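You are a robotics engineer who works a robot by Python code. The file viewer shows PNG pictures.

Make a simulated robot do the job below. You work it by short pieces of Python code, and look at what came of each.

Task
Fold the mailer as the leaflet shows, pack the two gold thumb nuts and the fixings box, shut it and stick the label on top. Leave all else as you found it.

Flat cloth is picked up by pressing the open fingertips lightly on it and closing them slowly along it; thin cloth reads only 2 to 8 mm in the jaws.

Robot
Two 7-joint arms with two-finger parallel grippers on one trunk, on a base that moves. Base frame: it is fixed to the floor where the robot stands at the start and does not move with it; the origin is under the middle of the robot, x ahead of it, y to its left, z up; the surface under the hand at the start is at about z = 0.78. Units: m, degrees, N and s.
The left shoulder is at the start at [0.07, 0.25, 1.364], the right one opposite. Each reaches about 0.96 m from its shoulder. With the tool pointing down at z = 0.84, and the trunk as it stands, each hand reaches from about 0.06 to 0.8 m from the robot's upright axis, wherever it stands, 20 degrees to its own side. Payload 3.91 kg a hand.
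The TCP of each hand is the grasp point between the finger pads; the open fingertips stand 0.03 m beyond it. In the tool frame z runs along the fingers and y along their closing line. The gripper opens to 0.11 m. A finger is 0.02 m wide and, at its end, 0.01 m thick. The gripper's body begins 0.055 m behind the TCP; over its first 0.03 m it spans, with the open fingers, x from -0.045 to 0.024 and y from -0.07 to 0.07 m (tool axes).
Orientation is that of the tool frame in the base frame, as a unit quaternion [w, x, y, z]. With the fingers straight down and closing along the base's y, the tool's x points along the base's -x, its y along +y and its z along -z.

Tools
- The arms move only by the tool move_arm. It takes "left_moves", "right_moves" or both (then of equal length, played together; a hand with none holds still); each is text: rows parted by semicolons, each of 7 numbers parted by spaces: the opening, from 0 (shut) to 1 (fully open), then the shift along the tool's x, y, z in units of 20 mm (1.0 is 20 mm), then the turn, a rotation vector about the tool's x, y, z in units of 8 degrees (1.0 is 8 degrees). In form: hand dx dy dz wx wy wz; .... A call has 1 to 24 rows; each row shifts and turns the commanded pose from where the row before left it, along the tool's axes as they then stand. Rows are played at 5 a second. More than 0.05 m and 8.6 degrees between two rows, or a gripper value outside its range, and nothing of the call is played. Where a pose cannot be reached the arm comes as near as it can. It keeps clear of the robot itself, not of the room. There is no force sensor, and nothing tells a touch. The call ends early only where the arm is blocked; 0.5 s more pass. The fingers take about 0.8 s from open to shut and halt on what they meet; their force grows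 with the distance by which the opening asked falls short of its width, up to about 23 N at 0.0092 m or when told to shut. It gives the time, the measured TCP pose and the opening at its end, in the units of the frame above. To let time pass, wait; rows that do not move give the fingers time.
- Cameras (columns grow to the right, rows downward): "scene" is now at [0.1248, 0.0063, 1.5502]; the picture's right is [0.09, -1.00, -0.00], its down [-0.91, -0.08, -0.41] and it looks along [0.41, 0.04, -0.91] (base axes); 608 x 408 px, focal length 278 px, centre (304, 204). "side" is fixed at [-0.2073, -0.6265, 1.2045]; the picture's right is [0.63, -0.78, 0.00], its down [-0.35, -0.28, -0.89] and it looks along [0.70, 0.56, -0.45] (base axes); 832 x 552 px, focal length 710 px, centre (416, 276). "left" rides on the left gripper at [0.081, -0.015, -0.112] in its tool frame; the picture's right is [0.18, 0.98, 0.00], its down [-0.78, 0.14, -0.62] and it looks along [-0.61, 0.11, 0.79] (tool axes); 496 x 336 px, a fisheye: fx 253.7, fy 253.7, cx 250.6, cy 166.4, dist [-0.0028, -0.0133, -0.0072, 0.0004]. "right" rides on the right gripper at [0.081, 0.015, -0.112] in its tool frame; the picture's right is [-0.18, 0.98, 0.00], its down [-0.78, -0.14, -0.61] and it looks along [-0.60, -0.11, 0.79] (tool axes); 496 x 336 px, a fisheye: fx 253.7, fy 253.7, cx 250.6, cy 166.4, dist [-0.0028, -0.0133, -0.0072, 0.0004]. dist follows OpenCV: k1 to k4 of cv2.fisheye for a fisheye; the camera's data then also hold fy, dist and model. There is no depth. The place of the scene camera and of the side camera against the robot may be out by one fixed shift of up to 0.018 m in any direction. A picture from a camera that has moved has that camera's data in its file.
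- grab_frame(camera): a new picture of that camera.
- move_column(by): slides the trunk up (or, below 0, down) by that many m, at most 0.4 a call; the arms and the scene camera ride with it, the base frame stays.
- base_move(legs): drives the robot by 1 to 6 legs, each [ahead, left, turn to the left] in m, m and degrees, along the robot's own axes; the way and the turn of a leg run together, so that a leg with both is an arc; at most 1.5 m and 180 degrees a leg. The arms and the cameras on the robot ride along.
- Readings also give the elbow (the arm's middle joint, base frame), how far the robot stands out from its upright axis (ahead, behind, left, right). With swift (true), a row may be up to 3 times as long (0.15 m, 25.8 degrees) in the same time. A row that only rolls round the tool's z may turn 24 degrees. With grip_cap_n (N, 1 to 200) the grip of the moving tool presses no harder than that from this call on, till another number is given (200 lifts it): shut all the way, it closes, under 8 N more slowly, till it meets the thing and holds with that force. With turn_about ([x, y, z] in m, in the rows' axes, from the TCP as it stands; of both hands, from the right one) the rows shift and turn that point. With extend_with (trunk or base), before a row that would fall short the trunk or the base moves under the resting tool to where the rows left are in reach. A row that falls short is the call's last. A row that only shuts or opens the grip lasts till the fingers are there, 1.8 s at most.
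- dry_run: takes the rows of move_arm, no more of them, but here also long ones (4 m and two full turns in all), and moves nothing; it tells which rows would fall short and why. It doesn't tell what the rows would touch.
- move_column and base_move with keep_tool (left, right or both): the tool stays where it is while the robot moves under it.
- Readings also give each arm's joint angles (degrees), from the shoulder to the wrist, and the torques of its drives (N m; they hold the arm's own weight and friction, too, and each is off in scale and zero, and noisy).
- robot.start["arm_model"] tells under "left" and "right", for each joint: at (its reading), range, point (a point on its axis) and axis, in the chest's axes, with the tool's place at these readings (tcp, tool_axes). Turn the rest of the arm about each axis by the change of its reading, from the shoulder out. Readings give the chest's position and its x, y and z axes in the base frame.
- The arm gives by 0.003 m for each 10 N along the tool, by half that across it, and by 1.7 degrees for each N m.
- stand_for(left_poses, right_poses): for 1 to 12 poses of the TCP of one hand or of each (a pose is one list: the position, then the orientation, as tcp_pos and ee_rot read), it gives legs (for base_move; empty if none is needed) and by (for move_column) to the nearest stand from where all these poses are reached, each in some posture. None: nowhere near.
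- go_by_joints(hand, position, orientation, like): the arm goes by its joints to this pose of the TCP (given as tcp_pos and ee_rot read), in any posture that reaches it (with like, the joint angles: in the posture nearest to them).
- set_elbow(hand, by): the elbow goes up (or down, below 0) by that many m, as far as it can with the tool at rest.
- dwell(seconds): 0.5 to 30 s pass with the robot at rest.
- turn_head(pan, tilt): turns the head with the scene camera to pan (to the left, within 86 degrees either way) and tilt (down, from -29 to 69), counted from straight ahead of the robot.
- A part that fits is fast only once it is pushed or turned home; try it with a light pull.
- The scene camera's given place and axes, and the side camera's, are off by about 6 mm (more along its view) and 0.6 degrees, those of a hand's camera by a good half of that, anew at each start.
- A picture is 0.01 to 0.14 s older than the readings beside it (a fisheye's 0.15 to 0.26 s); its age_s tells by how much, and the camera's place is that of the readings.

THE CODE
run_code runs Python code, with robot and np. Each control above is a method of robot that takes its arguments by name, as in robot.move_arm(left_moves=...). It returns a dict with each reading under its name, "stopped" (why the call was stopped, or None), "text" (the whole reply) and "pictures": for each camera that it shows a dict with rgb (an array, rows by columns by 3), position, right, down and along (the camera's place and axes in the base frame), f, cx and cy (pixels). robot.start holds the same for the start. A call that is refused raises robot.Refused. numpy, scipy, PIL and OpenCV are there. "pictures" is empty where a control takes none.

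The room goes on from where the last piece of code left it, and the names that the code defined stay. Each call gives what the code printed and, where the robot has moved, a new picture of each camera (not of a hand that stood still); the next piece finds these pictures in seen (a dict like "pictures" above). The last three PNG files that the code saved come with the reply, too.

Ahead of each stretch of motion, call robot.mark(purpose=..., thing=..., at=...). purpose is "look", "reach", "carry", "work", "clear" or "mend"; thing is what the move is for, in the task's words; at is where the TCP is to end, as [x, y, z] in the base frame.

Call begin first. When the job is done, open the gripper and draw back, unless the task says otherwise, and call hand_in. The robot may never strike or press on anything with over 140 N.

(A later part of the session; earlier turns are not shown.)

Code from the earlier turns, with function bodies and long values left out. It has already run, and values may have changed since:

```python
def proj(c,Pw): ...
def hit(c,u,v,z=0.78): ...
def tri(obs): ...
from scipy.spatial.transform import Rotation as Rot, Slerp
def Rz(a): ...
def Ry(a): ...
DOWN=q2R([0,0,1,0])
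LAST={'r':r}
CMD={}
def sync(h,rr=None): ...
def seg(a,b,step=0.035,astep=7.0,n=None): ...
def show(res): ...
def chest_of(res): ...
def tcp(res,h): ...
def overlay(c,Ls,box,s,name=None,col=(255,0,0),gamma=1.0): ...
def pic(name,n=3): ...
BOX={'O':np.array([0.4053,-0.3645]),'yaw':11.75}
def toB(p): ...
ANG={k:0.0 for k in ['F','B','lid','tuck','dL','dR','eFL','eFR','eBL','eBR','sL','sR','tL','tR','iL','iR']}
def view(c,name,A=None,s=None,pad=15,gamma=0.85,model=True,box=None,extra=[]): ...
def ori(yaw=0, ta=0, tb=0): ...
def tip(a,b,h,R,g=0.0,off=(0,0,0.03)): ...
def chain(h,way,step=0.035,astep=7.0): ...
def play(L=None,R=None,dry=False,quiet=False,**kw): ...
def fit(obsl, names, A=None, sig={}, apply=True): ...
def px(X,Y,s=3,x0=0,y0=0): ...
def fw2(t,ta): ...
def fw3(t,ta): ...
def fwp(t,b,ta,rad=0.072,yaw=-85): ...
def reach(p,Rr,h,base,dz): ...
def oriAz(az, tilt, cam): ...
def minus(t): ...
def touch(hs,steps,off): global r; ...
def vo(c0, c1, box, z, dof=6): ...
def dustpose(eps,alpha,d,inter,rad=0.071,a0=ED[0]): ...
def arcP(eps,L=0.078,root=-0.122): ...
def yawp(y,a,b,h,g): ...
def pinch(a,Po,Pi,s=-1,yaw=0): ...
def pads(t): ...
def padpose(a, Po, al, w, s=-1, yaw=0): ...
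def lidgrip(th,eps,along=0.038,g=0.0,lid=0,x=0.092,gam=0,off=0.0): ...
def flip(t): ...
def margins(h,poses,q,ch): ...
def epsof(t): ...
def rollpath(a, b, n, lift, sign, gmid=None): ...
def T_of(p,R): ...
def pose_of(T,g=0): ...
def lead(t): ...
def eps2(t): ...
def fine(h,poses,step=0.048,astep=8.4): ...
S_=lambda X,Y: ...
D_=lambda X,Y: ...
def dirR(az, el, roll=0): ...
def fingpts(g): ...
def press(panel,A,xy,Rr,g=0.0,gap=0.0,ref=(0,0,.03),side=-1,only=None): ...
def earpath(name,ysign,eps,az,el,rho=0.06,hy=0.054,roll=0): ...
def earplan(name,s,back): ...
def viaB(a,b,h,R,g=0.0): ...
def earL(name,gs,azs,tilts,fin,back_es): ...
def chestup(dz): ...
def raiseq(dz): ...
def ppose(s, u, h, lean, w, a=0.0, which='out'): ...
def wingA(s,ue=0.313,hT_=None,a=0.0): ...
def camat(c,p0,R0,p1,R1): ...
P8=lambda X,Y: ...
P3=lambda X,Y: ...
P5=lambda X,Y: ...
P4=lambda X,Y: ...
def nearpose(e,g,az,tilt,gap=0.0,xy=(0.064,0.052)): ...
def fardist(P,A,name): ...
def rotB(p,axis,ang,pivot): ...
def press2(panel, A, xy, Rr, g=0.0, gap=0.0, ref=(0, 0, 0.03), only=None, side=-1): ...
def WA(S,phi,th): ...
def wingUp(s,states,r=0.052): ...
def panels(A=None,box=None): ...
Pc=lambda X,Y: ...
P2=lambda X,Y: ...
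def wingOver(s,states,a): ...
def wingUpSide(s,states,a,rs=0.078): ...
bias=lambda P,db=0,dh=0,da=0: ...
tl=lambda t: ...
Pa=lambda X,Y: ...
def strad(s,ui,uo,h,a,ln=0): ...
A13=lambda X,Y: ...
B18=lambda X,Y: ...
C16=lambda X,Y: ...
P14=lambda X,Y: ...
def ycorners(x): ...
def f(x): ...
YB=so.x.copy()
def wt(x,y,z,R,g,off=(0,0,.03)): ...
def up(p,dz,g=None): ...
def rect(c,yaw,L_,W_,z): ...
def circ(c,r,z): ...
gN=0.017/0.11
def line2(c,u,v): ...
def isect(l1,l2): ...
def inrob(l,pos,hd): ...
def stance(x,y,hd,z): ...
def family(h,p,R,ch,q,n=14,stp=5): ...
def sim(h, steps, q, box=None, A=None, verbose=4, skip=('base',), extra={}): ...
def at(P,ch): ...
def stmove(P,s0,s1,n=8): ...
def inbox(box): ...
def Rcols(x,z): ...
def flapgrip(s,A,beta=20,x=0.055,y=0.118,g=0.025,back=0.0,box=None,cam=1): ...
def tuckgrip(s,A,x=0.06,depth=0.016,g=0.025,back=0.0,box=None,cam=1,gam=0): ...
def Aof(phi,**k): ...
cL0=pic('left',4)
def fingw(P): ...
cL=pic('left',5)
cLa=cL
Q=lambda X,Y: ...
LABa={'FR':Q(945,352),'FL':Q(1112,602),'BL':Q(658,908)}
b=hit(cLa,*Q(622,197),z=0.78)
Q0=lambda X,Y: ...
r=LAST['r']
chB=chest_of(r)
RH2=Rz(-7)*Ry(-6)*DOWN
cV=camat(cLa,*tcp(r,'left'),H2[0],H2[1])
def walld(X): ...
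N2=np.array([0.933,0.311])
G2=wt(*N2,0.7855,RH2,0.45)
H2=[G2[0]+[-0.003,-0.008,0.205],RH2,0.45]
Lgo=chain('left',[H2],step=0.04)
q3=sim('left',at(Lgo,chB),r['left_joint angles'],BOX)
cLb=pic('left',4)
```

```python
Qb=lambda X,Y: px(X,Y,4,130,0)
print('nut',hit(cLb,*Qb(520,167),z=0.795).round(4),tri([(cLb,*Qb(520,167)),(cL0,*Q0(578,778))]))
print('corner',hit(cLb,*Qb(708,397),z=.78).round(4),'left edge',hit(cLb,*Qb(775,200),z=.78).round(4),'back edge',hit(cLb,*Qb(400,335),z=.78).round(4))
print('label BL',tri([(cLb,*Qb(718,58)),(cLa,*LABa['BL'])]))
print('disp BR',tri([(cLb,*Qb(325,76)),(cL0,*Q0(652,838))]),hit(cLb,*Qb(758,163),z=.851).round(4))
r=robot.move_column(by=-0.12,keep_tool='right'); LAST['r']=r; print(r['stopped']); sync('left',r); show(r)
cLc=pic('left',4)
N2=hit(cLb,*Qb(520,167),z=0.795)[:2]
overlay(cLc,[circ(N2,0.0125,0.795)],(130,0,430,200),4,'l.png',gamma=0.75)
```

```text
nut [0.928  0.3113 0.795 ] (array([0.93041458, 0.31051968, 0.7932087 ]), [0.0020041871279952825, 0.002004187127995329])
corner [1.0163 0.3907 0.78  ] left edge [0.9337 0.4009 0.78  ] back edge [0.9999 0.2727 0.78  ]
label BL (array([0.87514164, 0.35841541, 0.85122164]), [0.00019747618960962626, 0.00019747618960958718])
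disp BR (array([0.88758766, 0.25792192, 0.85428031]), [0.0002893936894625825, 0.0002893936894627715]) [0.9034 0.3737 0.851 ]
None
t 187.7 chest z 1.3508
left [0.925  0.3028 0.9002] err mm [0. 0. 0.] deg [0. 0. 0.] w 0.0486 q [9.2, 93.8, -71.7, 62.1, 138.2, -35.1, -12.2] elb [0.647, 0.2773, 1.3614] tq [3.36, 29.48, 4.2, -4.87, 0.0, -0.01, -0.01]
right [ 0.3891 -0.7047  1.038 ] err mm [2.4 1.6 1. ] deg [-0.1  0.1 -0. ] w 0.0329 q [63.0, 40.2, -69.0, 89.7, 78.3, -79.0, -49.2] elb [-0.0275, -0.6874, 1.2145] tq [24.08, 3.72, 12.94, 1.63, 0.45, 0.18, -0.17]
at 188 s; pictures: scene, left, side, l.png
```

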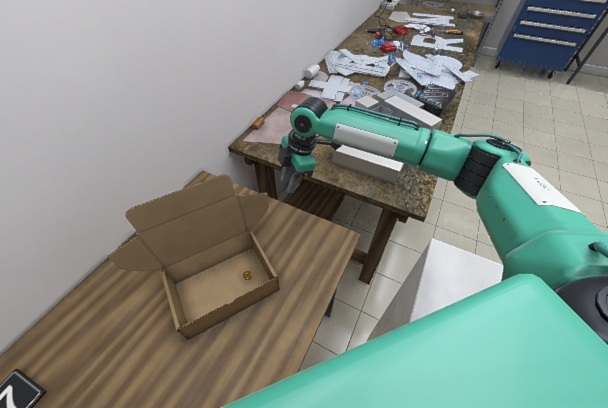

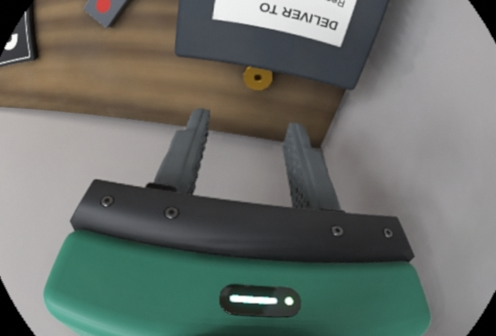

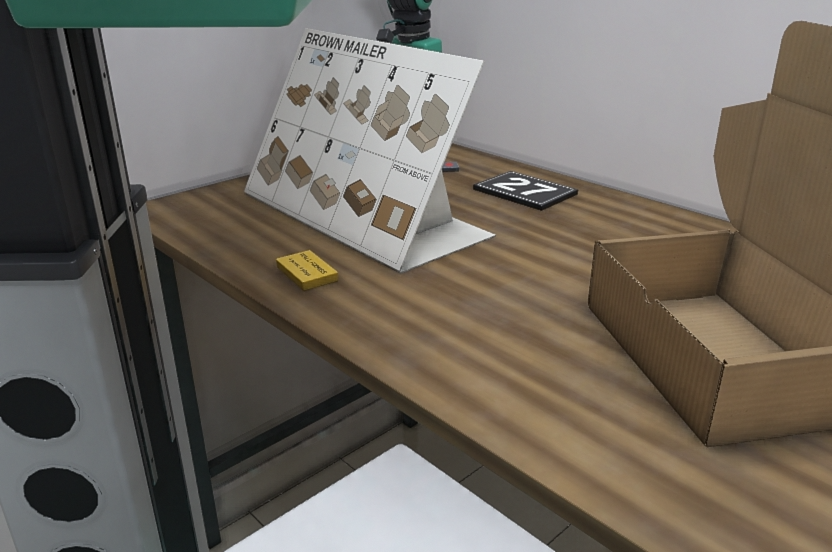

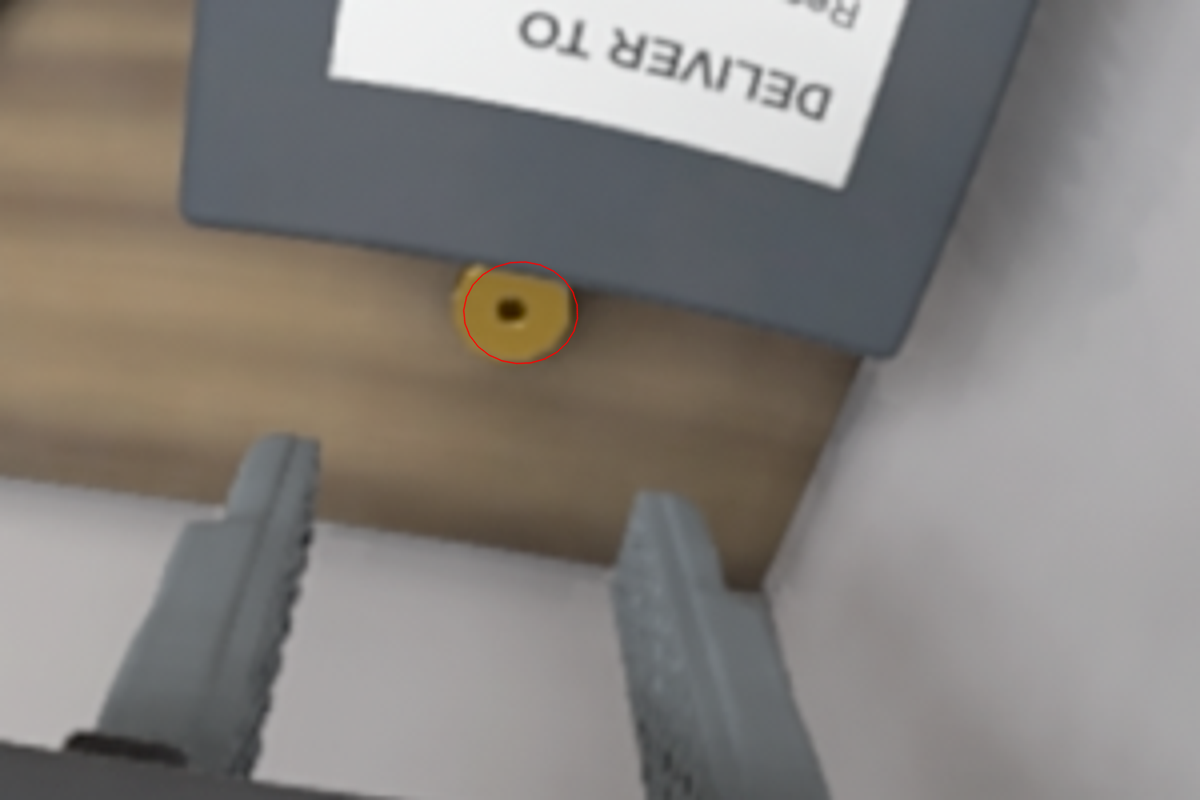

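```python
N2=hit(cLc,*Qb(512,311),z=0.795)[:2]; print(N2,tri([(cLb,*Qb(520,167)),(cLc,*Qb(512,311))]))
LABc={'BR':Qb(328,78),'BL':Qb(845,188)}
print({k:hit(cLc,*v,z=0.8515).round(4) for k,v in LABc.items()},tri([(cLc,*LABc['BL']),(cLa,*LABa['BL']),(cLb,*Qb(718,58))]))
G2=wt(N2[0]+0.0005,N2[1],0.7855,RH2,0.42)
L=chain('left',[up(G2,0.035),G2],step=0.02)+[up(G2,0,gN)]
sim('left',at(L,chest_of(r)),r['left_joint angles'])
res=play(L,None)
if not res['stopped'] and 0.021<res['left_grip_width']<0.028:
    robot.mark(purpose='carry',thing='second gold thumb nut into the mailer',at=[float(v) for v in tip(0,0.068,0.004,ori(0))[0]])
    r=robot.move_column(by=0.14,keep_tool='right'); LAST['r']=r; print(r['stopped']); sync('left',r); show(r)
```

```text
[0.92761365 0.30950205] (array([0.92895042, 0.31052704, 0.79192335]), [0.0009122744196523047, 0.0009122744196524339])
{'BR': array([0.8652, 0.2782, 0.8515]), 'BL': array([0.8748, 0.3568, 0.8515])} (array([0.8749405 , 0.35769334, 0.85155396]), [0.0008822554569151669, 0.00041734599273636925, 0.0006355208081029305])
   0 [0.93 0.31 0.88] [  9.  91. -71.  59. 137. -35. -12.] elb [0.65 0.28 1.34]
   4 [0.93 0.31 0.82] [  9.  81. -71.  47. 138. -36. -17.] elb [0.65 0.26 1.27]
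   5 [0.93 0.31 0.82] [  9.  81. -71.  47. 138. -36. -17.] elb [0.65 0.26 1.27]
left margins [ 75.  56.  76.  45.  26.  79. 155.] | body-wall 16@2; arm-wall 18@4
t 190.1 chest z 1.3508
left [0.9245 0.3081 0.8162] err mm [-0.5 -1.8  0.9] deg [ 0.1 -0.1 -0.1] w 0.0252 q [8.4, 81.6, -70.6, 48.4, 138.3, -35.3, -17.1] elb [0.6512, 0.2638, 1.2755] tq [4.62, 29.73, 3.63, -4.92, -0.03, 0.03, 0.03]
right [ 0.3887 -0.7045  1.0378] err mm [2.  1.8 0.8] deg [-0.1  0.1 -0. ] w 0.0329 q [63.0, 40.1, -69.1, 89.6, 78.3, -78.9, -49.2] elb [-0.0301, -0.6875, 1.2133] tq [24.27, 4.08, 13.44, 2.45, 0.58, -0.01, -0.26]
None
t 192.9 chest z 1.4878
left [0.9259 0.3085 0.9553] err mm [0. 0. 0.] deg [0. 0. 0.] w 0.0252 q [8.2, 82.1, -70.6, 49.2, 138.3, -35.1, -16.9] elb [0.6511, 0.2619, 1.4156] tq [3.85, 30.5, 3.18, -4.96, 0.09, 0.04, 0.03]
right [ 0.3884 -0.7044  1.0373] err mm [1.7 1.9 0.3] deg [-0.1  0.1 -0. ] w 0.0329 q [54.1, 35.9, -72.7, 79.0, 73.0, -67.2, -55.6] elb [-0.0204, -0.6613, 1.2967] tq [24.73, 5.27, 12.21, 4.14, 0.61, -0.11, -0.15]
at 193 s; pictures: scene, left, side
```

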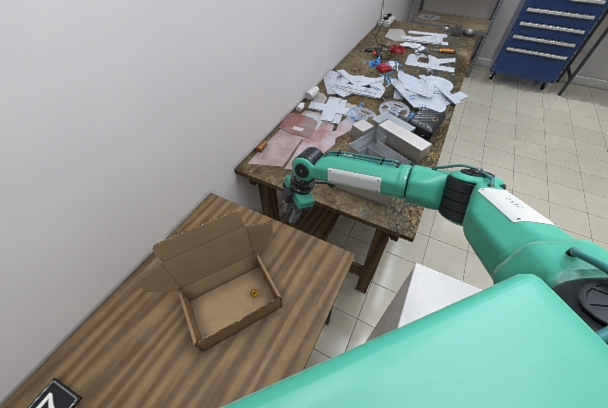

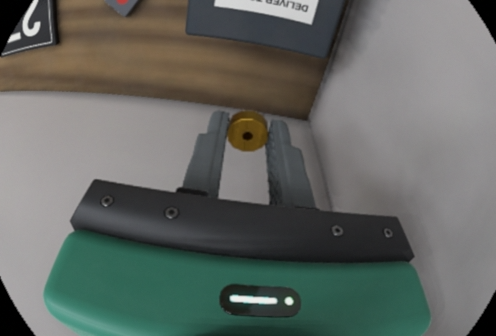

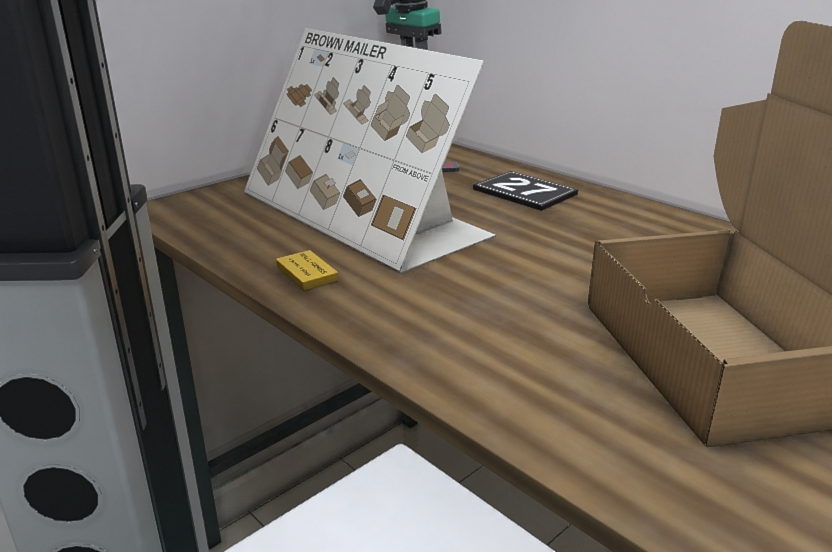

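```python
cd=pic('side',4); cs=pic('scene',4); cR=pic('right',4)
BOX.update({'O':np.array([0.510,-0.457]),'yaw':-40.0})
view(cd,'d.png',A={'dz':-1.5},box=(570,200,832,460),s=5)
view(cs,'s.png',A={'dz':-1.5},box=(125,200,305,360),s=7)
view(cR,'r.png',A={'dz':-1.5},box=(230,50,420,210),s=7)
```

```text
d.png box (570, 200, 832, 460) scale 5
s.png box (125, 200, 305, 360) scale 7
r.png box (230, 50, 420, 210) scale 7
at 193 s; pictures: d.png, s.png, r.png
```

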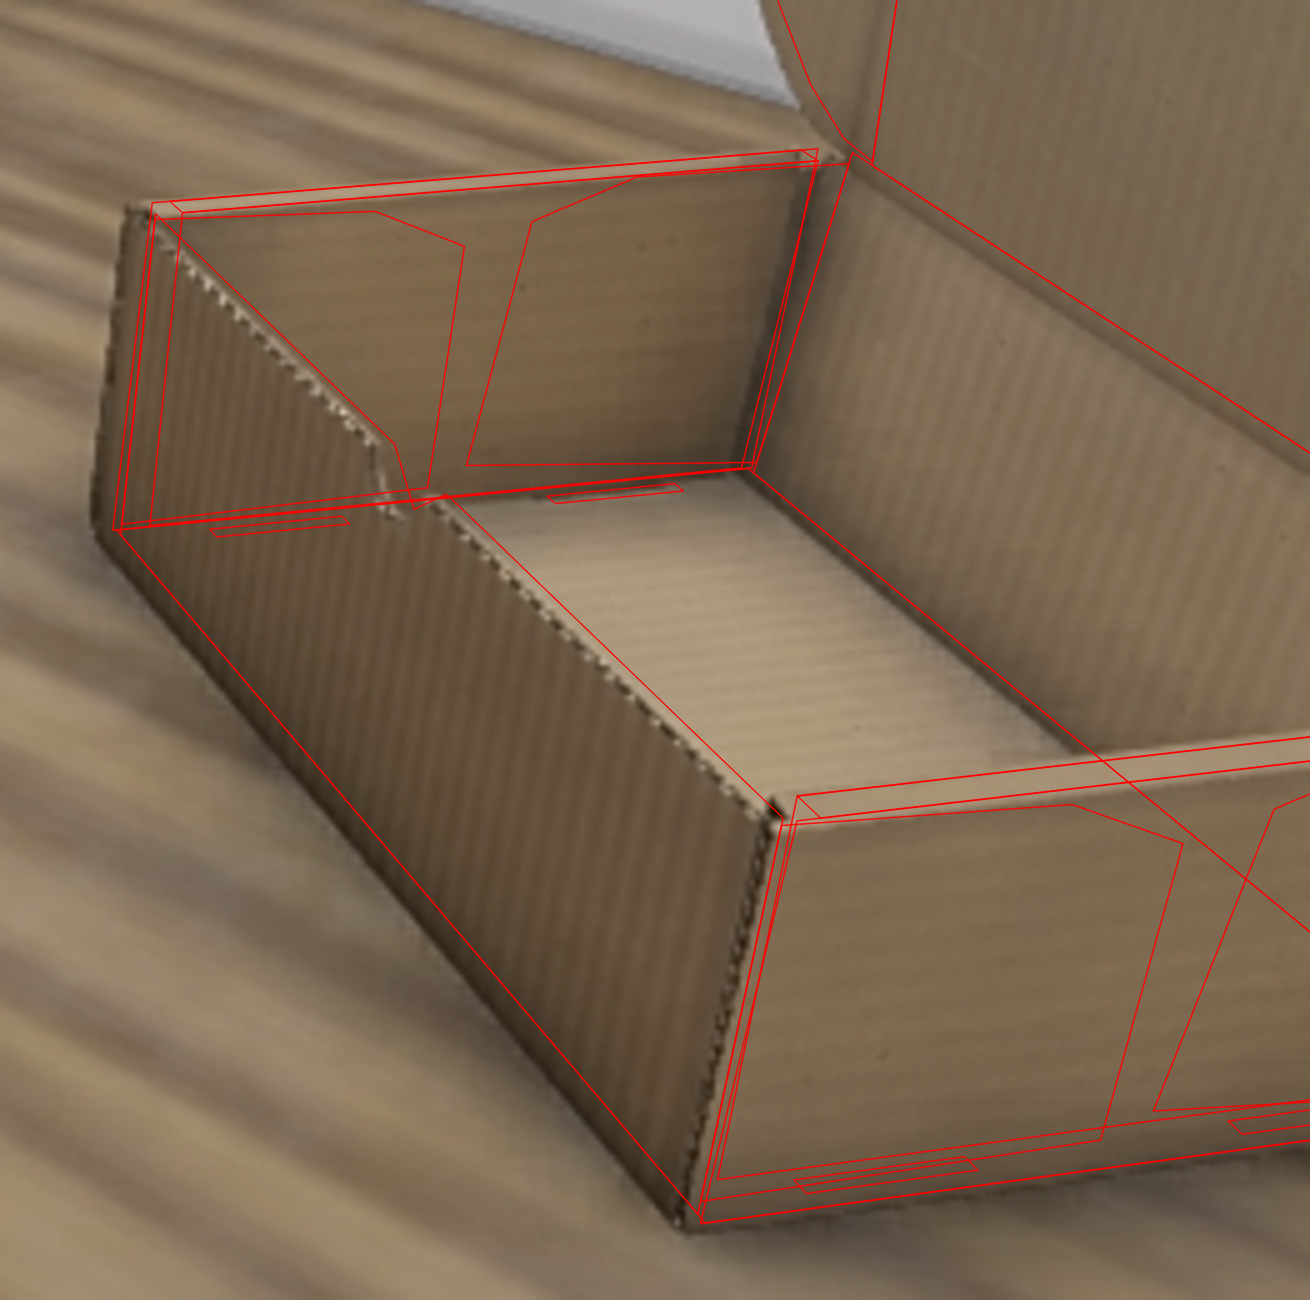

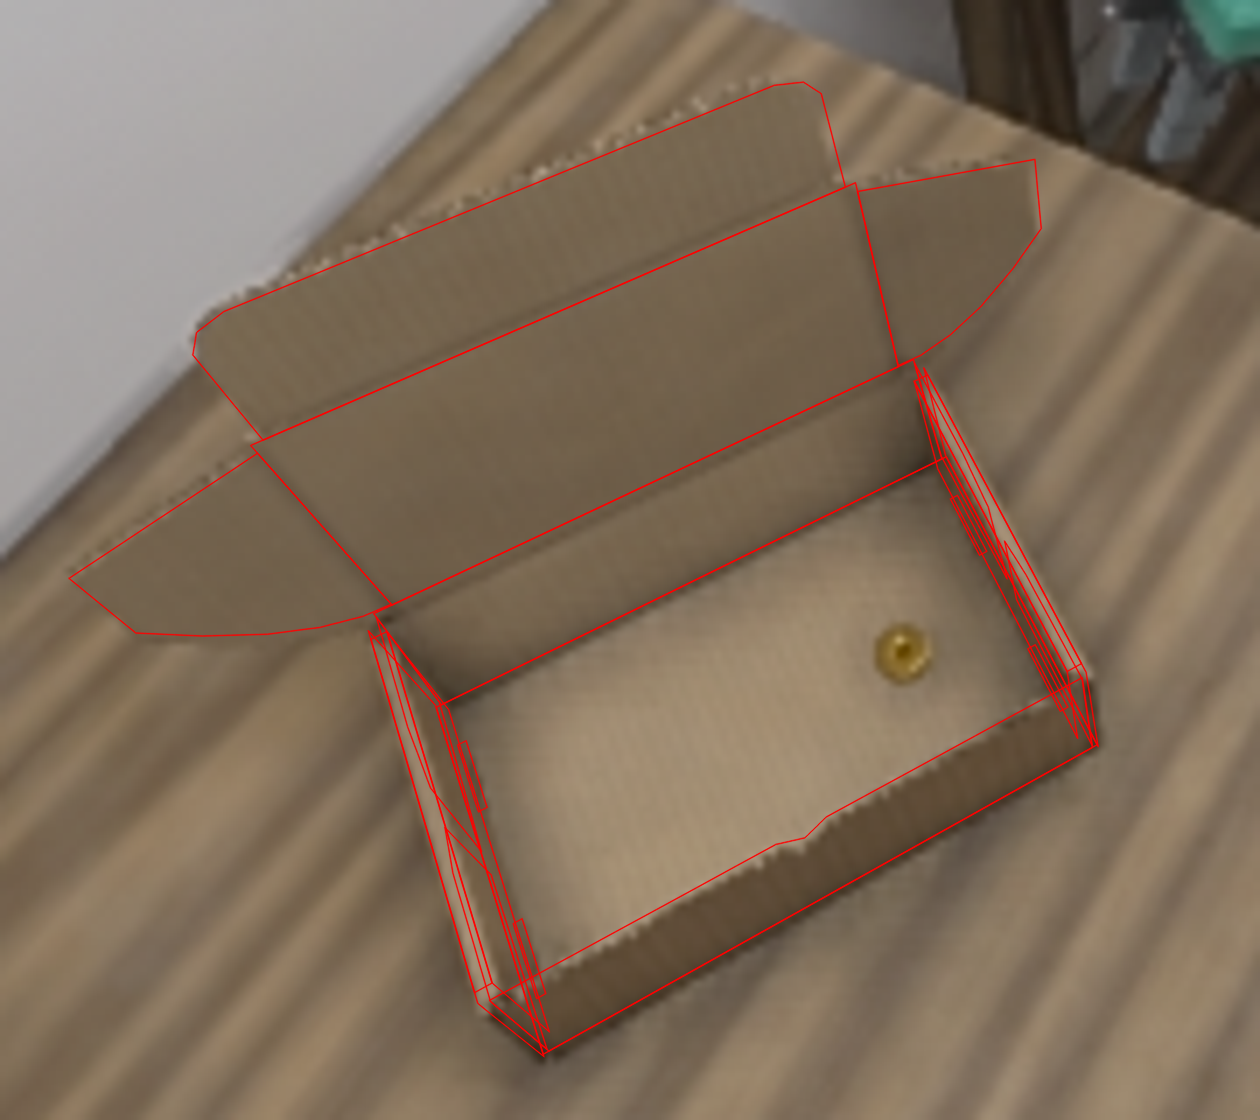

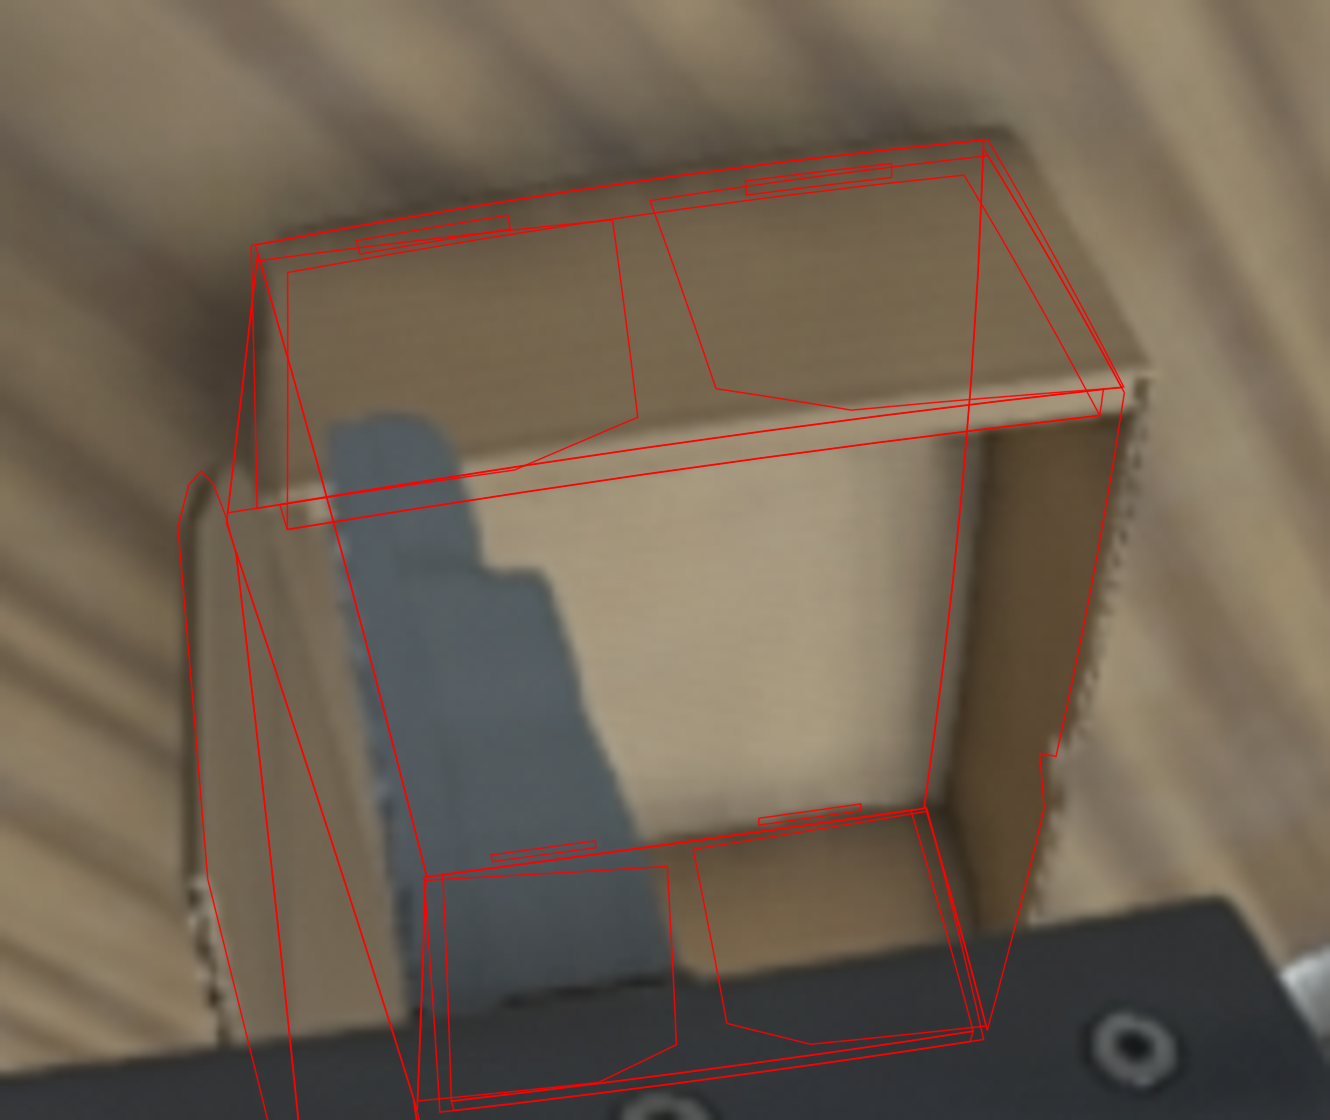

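```python
ANG['dz']=-1.5
D=lambda X,Y: px(X,Y,5,570,200); S=lambda X,Y: px(X,Y,7,125,200); Rr_=lambda X,Y: px(X,Y,7,230,50)
obs=[(cd,'F',(.0875,-.13),D(138,216)),(cd,'F',(.0875,.13),D(768,822)),(cd,'F',(.078,0),D(392,515)),(cd,'F',(0,.13),D(685,1218)),(cd,'F',(0,-.13),D(103,530)),
(cR,'F',(.0875,.13),Rr_(1140,385)),(cR,'F',(.078,0),Rr_(1056,785)),(cR,'dR',(.079,.074),Rr_(197,880)),(cR,'base',(-.0865,-.1325),Rr_(1005,135)),
(cs,'F',(.0875,-.13),S(492,1010)),(cs,'F',(.0875,.13),S(1086,682)),(cs,'dL',(.079,-.134),S(68,575)),(cs,'dR',(.079,.134),S(1030,157)),(cs,'lid',(.169,.122),S(250,440)),(cs,'lid',(.169,-.122),S(850,178))]
fit(obs,['x','y','yaw','F','lid'])
r=LAST['r']; chB=chest_of(r)
for yw,ta,tb_ in ((-60,4,0),(-90,0,-4),(-70,3,-3)):
    Rp=ori(yw,ta,tb_)
    N2P=tip(-0.006,0.064,0.0055,Rp,gN)
    way=[[np.array([0.86,0.17,0.985]),Rz(-25)*Ry(-6)*DOWN,gN],[np.array([0.72,-0.08,1.0]),Rz(-55)*Ry(-3)*DOWN,gN],tip(-0.04,0.22,0.15,Rp,gN),tip(-0.03,0.09,0.12,Rp,gN),tip(-0.02,0.066,0.085,Rp,gN),tip(-0.008,0.064,0.035,Rp,gN),up(N2P,0.012),N2P]
    L=chain('left',way,step=0.047,astep=8); print(yw,len(L))
    q5=sim('left',at(L,chB),r['left_joint angles'],BOX,verbose=6)
```

```text
{'x': np.float64(-3.3), 'y': np.float64(2.8), 'yaw': np.float64(0.3), 'F': np.float64(0.1), 'lid': np.float64(-2.0)} res [ -0.2  -0.1  -0.5  -0.2   0.8  -0.7  -1.   -0.1  -0.2   1.4  -0.1   0.6
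  -0.3  -5.1  -1.9 -50.1  -1.    0.2   0.2   0.1  -0.    0.2  -0.1   0.6
   0.3  -0.1  -0.3   0.4   0.3   0. ]
{'O': array([ 0.50671588, -0.45420505]), 'yaw': np.float64(-39.72901280697572)} {'F': 89, 'B': 85, 'lid': 7, 'tuck': -3, 'dR': 3, 'eFL': 90, 'eFR': 90, 'eBL': 90, 'eBR': 90, 'sL': 89, 'sR': 90, 'tL': 90, 'tR': 90, 'iL': 91, 'iR': 90, 'dz': -2}
-60 25
   0 [0.91 0.27 0.96] [ 10.  85. -72.  59. 131. -32. -11.] elb [0.65 0.27 1.44]
   6 [0.8  0.06 0.99] [ 17.  89. -68.  97.  77. -36.  26.] elb [0.66 0.27 1.46]
   12 [ 0.68 -0.14  0.99] [ 27.  69. -66. 109.  54. -62.  23.] elb [0.67 0.2  1.35]
   18 [ 0.56 -0.33  0.94] [ 36.  38. -74.  98.  43. -76.   9.] elb [0.65 0.02 1.23]
   24 [ 0.54 -0.4   0.82] [ 35.  21. -77.  69.  39. -63.   3.] elb [ 0.58 -0.07  1.18]
left margins [ 76.  44.  70.  35.  33.  38. 141.] | cam-leaflet 28@14; fing-sL 42@18; fing-tL 39@19; fing-iL 39@19; body-dL 45@18; body-lid 23@23; body-tuck 42@20; fing-eBL 45@24; body-F 4@24; body-eBL 14@24; body-sL 16@24; body-tL 10@24; body-iL 10@24; arm-lid 37@23; arm-tuck 38@23; body-B 25@24; arm-leaflet 40@24; body-eFL 37@24
-90 29
   0 [0.91 0.27 0.96] [ 10.  85. -72.  59. 131. -32. -11.] elb [0.65 0.27 1.44]
   6 [0.8  0.06 0.99] [ 17.  89. -68.  97.  77. -36.  26.] elb [0.66 0.27 1.46]
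   12 [ 0.7  -0.12  0.99] [ 26.  72. -65. 109.  58. -59.  19.] elb [0.67 0.22 1.37]
   18 [ 0.64 -0.22  0.97] [ 34.  57. -72. 105.  55. -66. -17.] elb [0.68 0.13 1.3 ]
   24 [ 0.53 -0.39  0.9 ] [ 39.  29. -77.  84.  48. -69. -24.] elb [ 0.63 -0.04  1.21]
   28 [ 0.54 -0.4   0.82] [ 37.  22. -78.  67.  48. -60. -31.] elb [ 0.59 -0.07  1.19]
left margins [ 76.  45.  69.  35.  33.  43. 141.] | fing-sL 43@22; fing-tL 42@23; fing-iL 42@23; body-lid 28@27; body-dL 35@27; arm-lid 20@27; arm-tuck 22@27; body-F 12@28; body-B 30@28; body-eFL 37@28; body-eBL 37@28; body-sL 40@28; body-tL 33@28; body-iL 33@28
-70 26
   0 [0.91 0.27 0.96] [ 10.  85. -72.  59. 131. -32. -11.] elb [0.65 0.27 1.44]
   6 [0.8  0.06 0.99] [ 17.  89. -68.  97.  77. -36.  26.] elb [0.66 0.27 1.46]
   12 [ 0.69 -0.13  0.99] [ 27.  70. -65. 109.  56. -60.  21.] elb [0.67 0.21 1.35]
   18 [ 0.59 -0.29  0.95] [ 36.  46. -73. 102.  47. -71.  -4.] elb [0.67 0.07 1.25]
   24 [ 0.54 -0.4   0.83] [ 35.  23. -77.  71.  43. -62.  -8.] elb [ 0.59 -0.06  1.18]
   25 [ 0.54 -0.4   0.82] [ 35.  22. -77.  69.  43. -61.  -9.] elb [ 0.59 -0.06  1.18]
left margins [ 76.  45.  70.  35.  33.  41. 141.] | cam-leaflet 35@15; fing-sL 42@19; fing-tL 39@20; fing-iL 39@20; body-lid 23@24; body-tuck 42@21; arm-lid 32@24; arm-tuck 33@24; body-F 4@25; body-eBL 16@25; body-sL 20@25; body-tL 13@25; body-iL 13@25; fing-eBL 44@25; body-B 25@25; body-eFL 38@25; arm-leaflet 42@25; cam-sL 45@25; cam-tL 45@25; cam-iL 45@25
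at 193 s; pictures: none, as the robot has not moved
```

```python
from scipy.interpolate import PchipInterpolator, CubicSpline
def spl(way,step=0.045,astep=8.0,ease=True,rot=None,n=None):
    # smooth path through poses; rot: optional list of fractions for rotation keys
    P=np.array([w[0] for w in way]); Rs=Rot.concatenate([w[1] for w in way]); G=np.array([w[2] for w in way])
    dl=np.linalg.norm(np.diff(P,axis=0),axis=1); da=np.degrees((Rs[:-1].inv()*Rs[1:]).magnitude())
    s=np.r_[0,np.cumsum(np.maximum(np.maximum(dl/step,da/astep),1e-3))]
    f=PchipInterpolator(s,P); sl=Slerp(s,Rs)
    N=n or int(np.ceil(s[-1]))
    while True:
        t=np.linspace(0,s[-1],N+1); t[-1]=s[-1]
        X=f(t); RR=sl(t)
        if np.linalg.norm(np.diff(X,axis=0),axis=1).max()<=0.0495 and np.degrees((RR[:-1].inv()*RR[1:]).magnitude()).max()<=8.5: break
        N+=1
    return [[X[i],RR[i],float(np.interp(t[i],s,G))] for i in range(1,N+1)]
Rp=ori(-90,0,-6)
N2P=tip(-0.001,0.072,0.0052,Rp,gN)
ro=lambda t: Slerp([0,1],Rot.concatenate([CMD['left'][1],Rp]))(t)
way=[CMD['left'],[np.array([0.87,0.17,0.985]),ro(0.2),gN],[np.array([0.74,-0.09,1.0]),ro(0.6),gN],tip(-0.035,0.22,0.15,ro(0.92),gN),tip(-0.022,0.095,0.12,Rp,gN),tip(-0.012,0.073,0.08,Rp,gN)]
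L=spl(way)+chain(way[-1],[tip(-0.003,0.072,0.04,Rp,gN),up(N2P,0.012),N2P],step=0.042); print(len(L))
q5=sim('left',at(L,chB),r['left_joint angles'],BOX,verbose=6)
robot.mark(purpose='carry',thing='second gold thumb nut into the mailer',at=[float(v) for v in N2P[0]])
res=play(L+[up(N2P,0,0.37)],None)
```

```text
22
   0 [0.91 0.27 0.97] [ 11.  86. -72.  60. 130. -32. -13.] elb [0.65 0.27 1.44]
   6 [0.8  0.03 1.  ] [ 20.  87. -66.  97.  77. -39.   6.] elb [0.66 0.27 1.45]
   12 [ 0.67 -0.19  0.98] [ 31.  63. -67. 106.  57. -62. -11.] elb [0.68 0.17 1.32]
   18 [ 0.55 -0.39  0.89] [ 38.  29. -75.  83.  49. -67. -27.] elb [ 0.63 -0.03  1.21]
   21 [ 0.55 -0.4   0.82] [ 36.  23. -76.  67.  50. -58. -34.] elb [ 0.6  -0.06  1.19]
left margins [ 77.  46.  71.  38.  34.  44. 138.] | body-wall 41@0; body-lid 23@20; body-tuck 41@17; fing-eFL 39@21; fing-sL 42@21; fing-tL 35@21; fing-iL 35@21; body-dL 26@20; arm-tuck 15@20; arm-lid 14@20; fing-eBL 39@21; body-F 17@21; body-B 25@21; body-eBL 26@21; body-tL 22@21; body-iL 22@21; arm-dL 32@21; body-eFL 26@21; body-sL 29@21
t 198.6 chest z 1.4909
left [ 0.5501 -0.3939  0.8208] err mm [-3.9  1.9  2.2] deg [ 0.4  0.2 -0.3] w 0.0412 q [34.7, 23.7, -75.7, 68.9, 48.6, -59.0, -33.5] elb [0.5937, -0.0526, 1.1845] tq [17.01, 2.6, 6.31, 5.3, 0.07, -0.08, 0.08]
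right [ 0.3883 -0.7065  1.0361] err mm [ 1.6 -0.2 -0.9] deg [-0.1  0.1 -0. ] w 0.0329 q [53.9, 35.9, -72.8, 79.0, 72.9, -67.0, -55.5] elb [-0.0187, -0.6602, 1.296] tq [23.01, 4.35, 12.47, 2.86, 0.82, -0.01, -0.15]
at 199 s; pictures: scene, left, side
```

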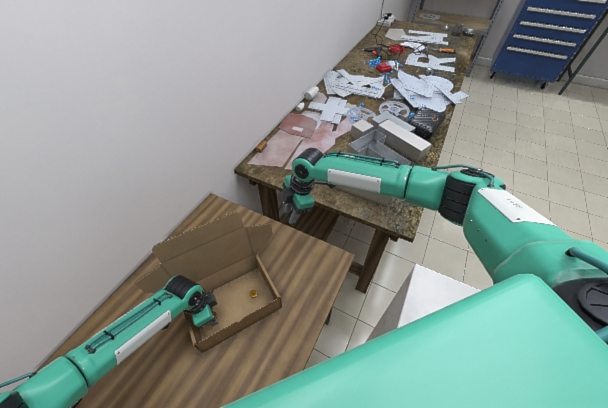

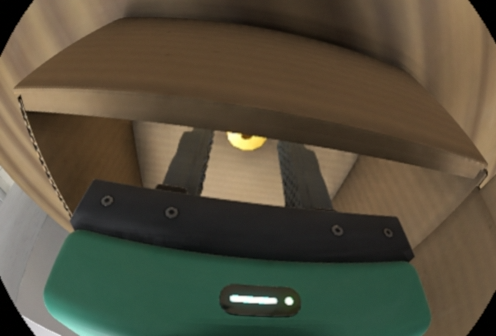

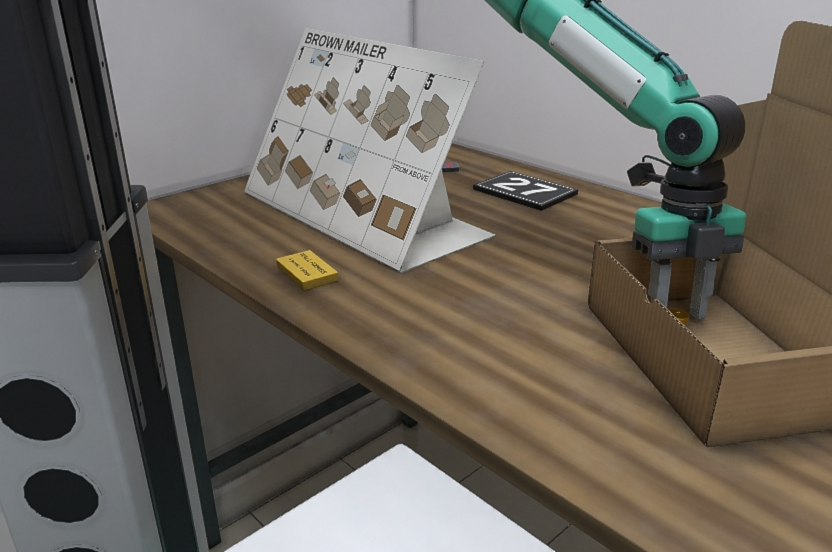

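```python
r=LAST['r']; chB=chest_of(r)
RY=Rz(YB[2]-90)*DOWN; print(RY.apply([1,0,0]))
YG=wt(YB[0],YB[1],0.7835,RY,0.68)
ro=lambda t: Slerp([0,1],Rot.concatenate([CMD['left'][1],RY]))(t)
way=[CMD['left'],tip(-0.003,0.072,0.04,Rp,0.37),tip(-0.015,0.076,0.09,Rp,0.37),tip(-0.07,0.10,0.125,ro(0.2),0.4),[np.array([0.40,-0.17,0.93]),ro(0.7),0.55],[np.array([0.365,-0.02,0.895]),RY,0.68],up(YG,0.055)]
L=spl(way); print(len(L))
q6=sim('left',at(L+seg(L[-1],YG,n=2),chB),r['left_joint angles'],BOX,verbose=3)
play(L,None,dry=True)
```

```text
[0.29675052 0.95495504 0.        ]
13
   0 [ 0.55 -0.39  0.86] [ 36.  27. -75.  76.  49. -64. -31.] elb [ 0.61 -0.04  1.2 ]
   3 [ 0.51 -0.31  0.94] [ 32.  39. -75. 103.  43. -74. -12.] elb [0.64 0.04 1.22]
   6 [ 0.42 -0.21  0.93] [ 20.  44. -78. 118.  29. -77.   7.] elb [0.61 0.11 1.21]
   9 [ 0.37 -0.08  0.91] [  7.  52. -83. 123.  13. -72.  20.] elb [0.59 0.19 1.23]
   12 [0.37 0.04 0.87] [ -4.  60. -86. 118.  -1. -57.  30.] elb [0.59 0.25 1.28]
   14 [0.37 0.04 0.81] [ -4.  55. -86. 107.  -1. -52.  30.] elb [0.57 0.24 1.25]
left margins [ 62.  50.  61.  21. 115.  38. 141.] | fing-eFL 41@4; fing-eBL 43@0; fing-tL 38@3; fing-iL 38@3; body-lid 25@0; body-dL 27@0; arm-lid 19@0; arm-tuck 18@0; arm-dL 39@0; fing-F 34@2; body-tuck 39@1; fing-sL 39@4
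every row is in reach
at 199 s; pictures: scene, side
```

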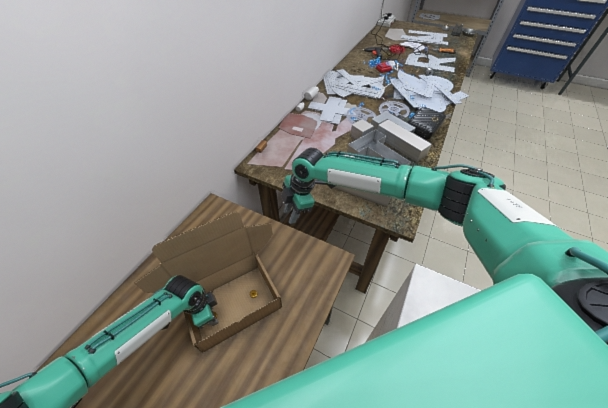

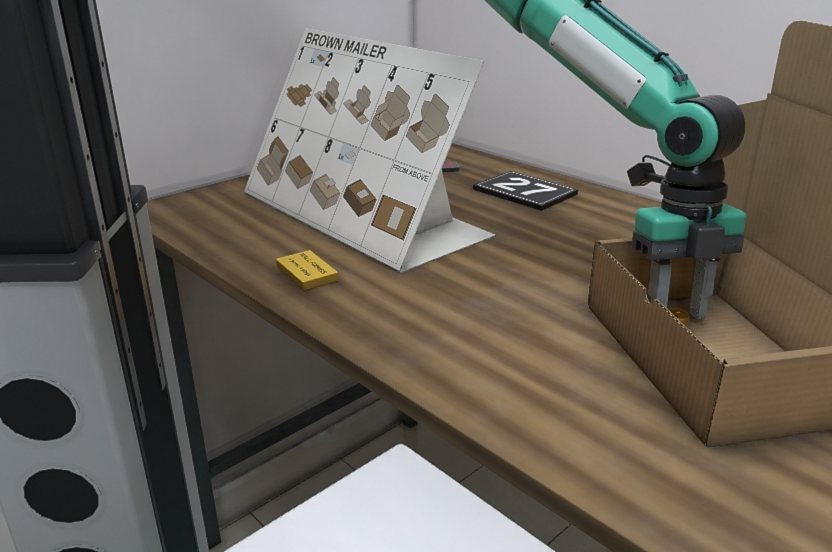

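```python
robot.mark(purpose='reach',thing='fixings box',at=[float(v) for v in YG[0]])
res=play(L,None)
cL=pic('left',3)
T=ycorners(YB); overlay(cL,[np.r_[T,T[:1]]],(130,20,380,220),5,'l.png')
```

```text
t 202.7 chest z 1.492
left [0.3616 0.0479 0.8688] err mm [-6.1  3.4  0.3] deg [-0.1  0.1 -0.1] w 0.0748 q [-5.1, 60.1, -85.9, 117.8, -1.9, -57.4, 30.5] elb [0.5848, 0.253, 1.2752] tq [-0.14, 13.17, -0.43, 6.51, 0.11, -0.13, -0.04]
right [ 0.3883 -0.7059  1.0368] err mm [ 1.6  0.4 -0.2] deg [-0.1  0.1 -0. ] w 0.0329 q [53.9, 35.6, -72.8, 78.5, 73.0, -66.9, -55.8] elb [-0.0136, -0.6628, 1.2995] tq [23.52, 4.54, 12.86, 3.17, 0.52, 0.14, -0.2]
at 203 s; pictures: scene, left, side, l.png
```

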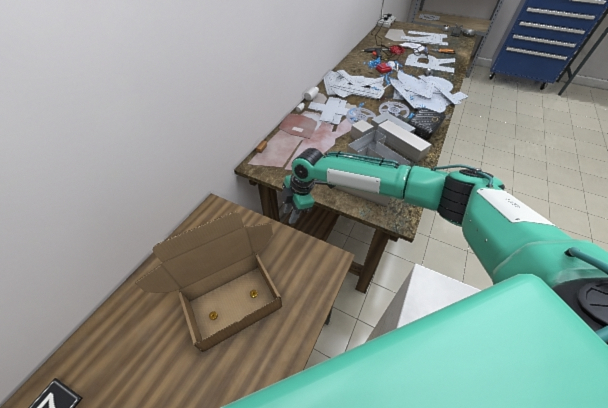

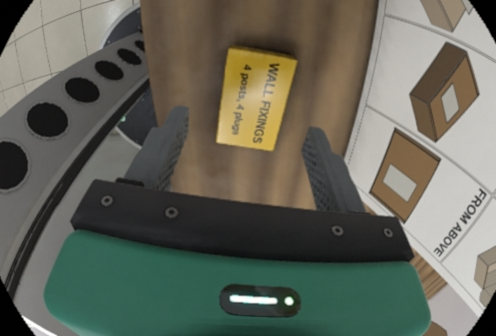

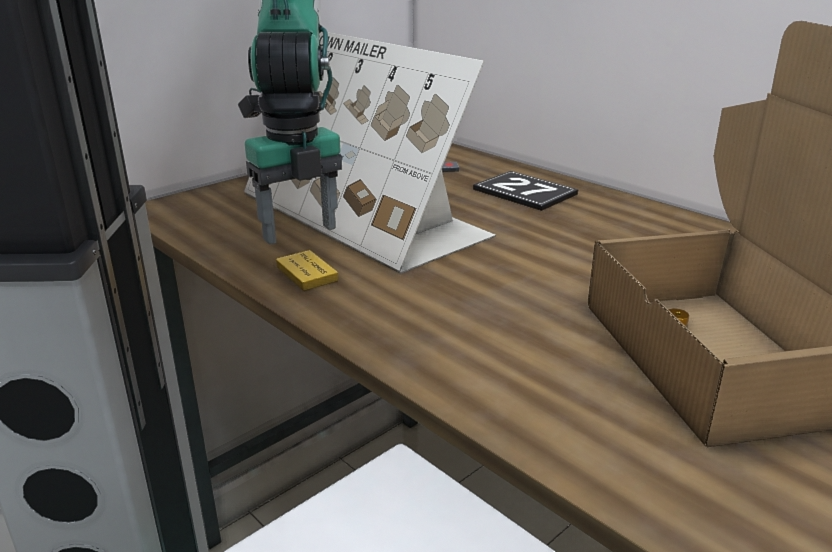

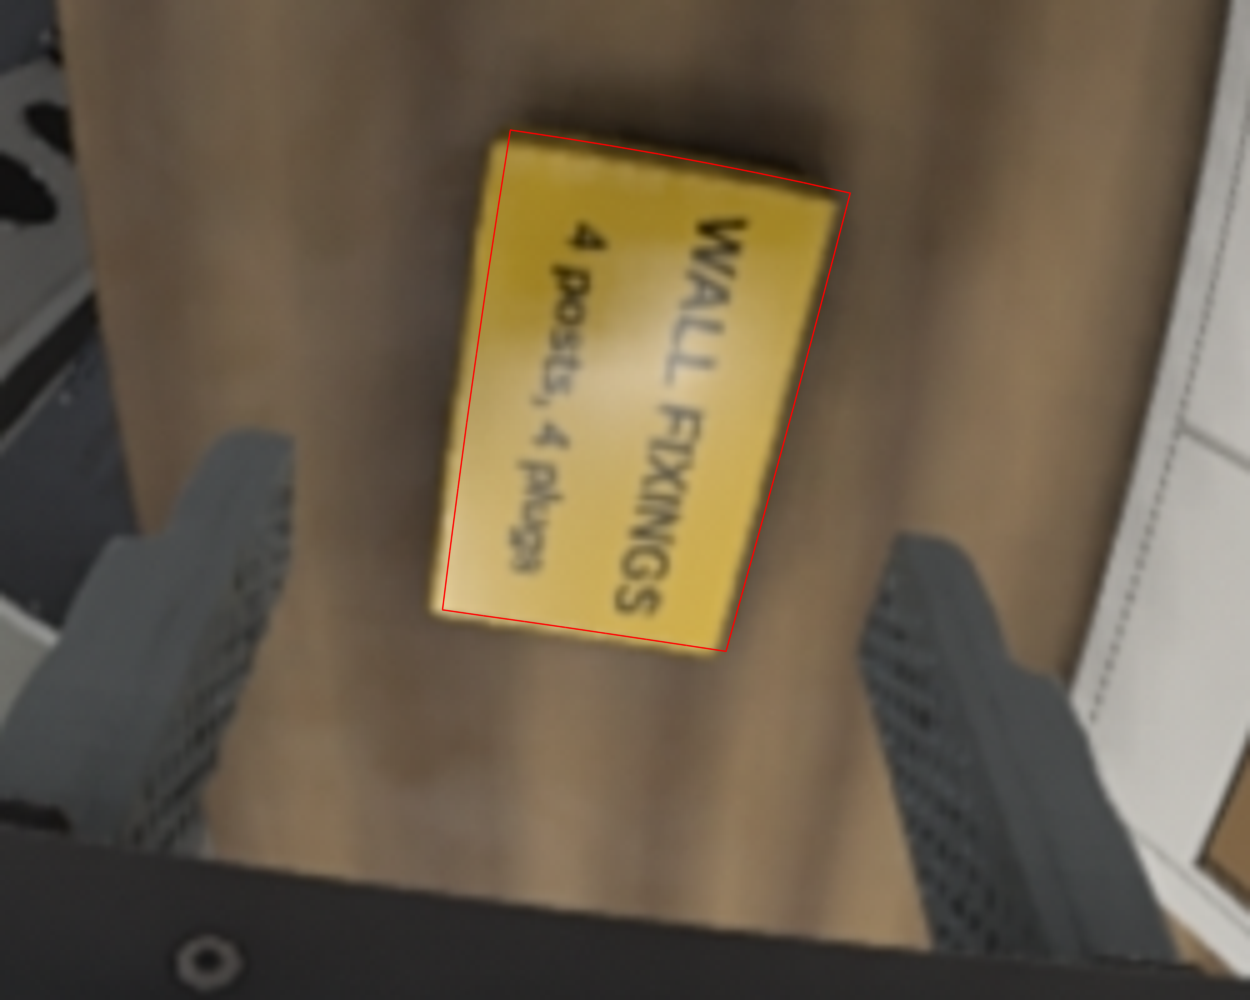

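```python
sync('left')
Q=lambda X,Y: px(X,Y,5,130,20)
C=np.array([hit(cL,*Q(*p),z=0.7925) for p in [(492,142),(840,203),(718,657),(432,613)]]); cY=C.mean(0); print(cY.round(4))
YG=wt(cY[0],cY[1],0.7835,RY,0.64)
gY=0.044/0.11
res=play(chain('left',[up(YG,0.025,0.66),YG],step=0.02)+[up(YG,0,gY)],None)
cs=pic('scene',3)
print('nuts',toB(hit(cs,253.7,293.2,z=0.795)).round(3),toB(hit(cs,213.3,314.8,z=0.795)).round(3))
RYp=ori(-90)
YP=tip(0.0,0.002,0.0032,RYp,gY)
r=LAST['r']
ro=lambda t: Slerp([0,1],Rot.concatenate([RY,RYp]))(t)
way=[CMD['left'],up(YG,0.035,gY),[np.array([0.365,-0.03,0.895]),ro(0.15),gY],[np.array([0.39,-0.2,0.94]),ro(0.65),gY],tip(-0.085,0.035,0.135,RYp,gY),tip(-0.025,0.005,0.115,RYp,gY),tip(-0.010,0.002,0.075,RYp,gY)]
L=spl(way)+chain(way[-1],[tip(-0.002,0.002,0.038,RYp,gY),up(YP,0.011),YP],step=0.04); print(len(L))
q6=sim('left',at(L,chest_of(r)),r['left_joint angles'],BOX,verbose=4)
print([toB(p[0]+p[1].apply([0,0,.03])).round(3) for p in L[-9:]])
```

```text
[0.3658 0.0433 0.7925]
t 204.6 chest z 1.492
left [0.3674 0.0424 0.8151] err mm [ 1.6 -0.9  1.6] deg [ 0.2 -0.  -0.1] w 0.0515 q [-4.3, 54.9, -85.1, 107.7, -0.3, -52.8, 28.9] elb [0.5713, 0.2357, 1.2469] tq [-0.06, 13.1, -0.43, 5.2, 0.13, -0.28, 0.02]
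right [ 0.3882 -0.706   1.0368] err mm [ 1.5  0.3 -0.2] deg [-0.1  0.1 -0. ] w 0.0329 q [53.9, 35.6, -72.8, 78.5, 73.0, -66.9, -55.8] elb [-0.0136, -0.6628, 1.2995] tq [23.58, 4.91, 11.47, 2.29, 0.57, -0.02, -0.15]
nuts [ 0.    -0.071  0.011] [-0.001  0.069  0.011]
17
   0 [0.37 0.04 0.85] [ -5.  58. -85. 115.  -0. -56.  29.] elb [0.58 0.25 1.27]
   4 [ 0.37 -0.12  0.92] [ 11.  48. -82. 123.  17. -77.  13.] elb [0.6  0.16 1.22]
   8 [ 0.42 -0.28  0.95] [ 27.  34. -78. 111.  34. -84.  -3.] elb [0.61 0.03 1.19]
   12 [ 0.49 -0.43  0.93] [ 39.  20. -74.  83.  44. -80. -21.] elb [ 0.6  -0.09  1.2 ]
   16 [ 0.51 -0.45  0.82] [ 37.  11. -76.  57.  43. -65. -31.] elb [ 0.55 -0.13  1.18]
left margins [ 61.  34.  62.  21. 120.  31. 141.] | fing-F 42@13; body-lid 22@15; arm-tuck 16@14; arm-lid 14@15; body-F 18@16; body-B 24@16
[array([-0.178,  0.078,  0.132]), array([-0.138,  0.06 ,  0.134]), array([-0.099,  0.042,  0.135]), array([-0.059,  0.021,  0.131]), array([-0.025,  0.005,  0.115]), array([-0.01 ,  0.002,  0.075]), array([-0.002,  0.002,  0.038]), array([0.   , 0.002, 0.014]), array([0.   , 0.002, 0.003])]
at 205 s; pictures: scene, left, side
```

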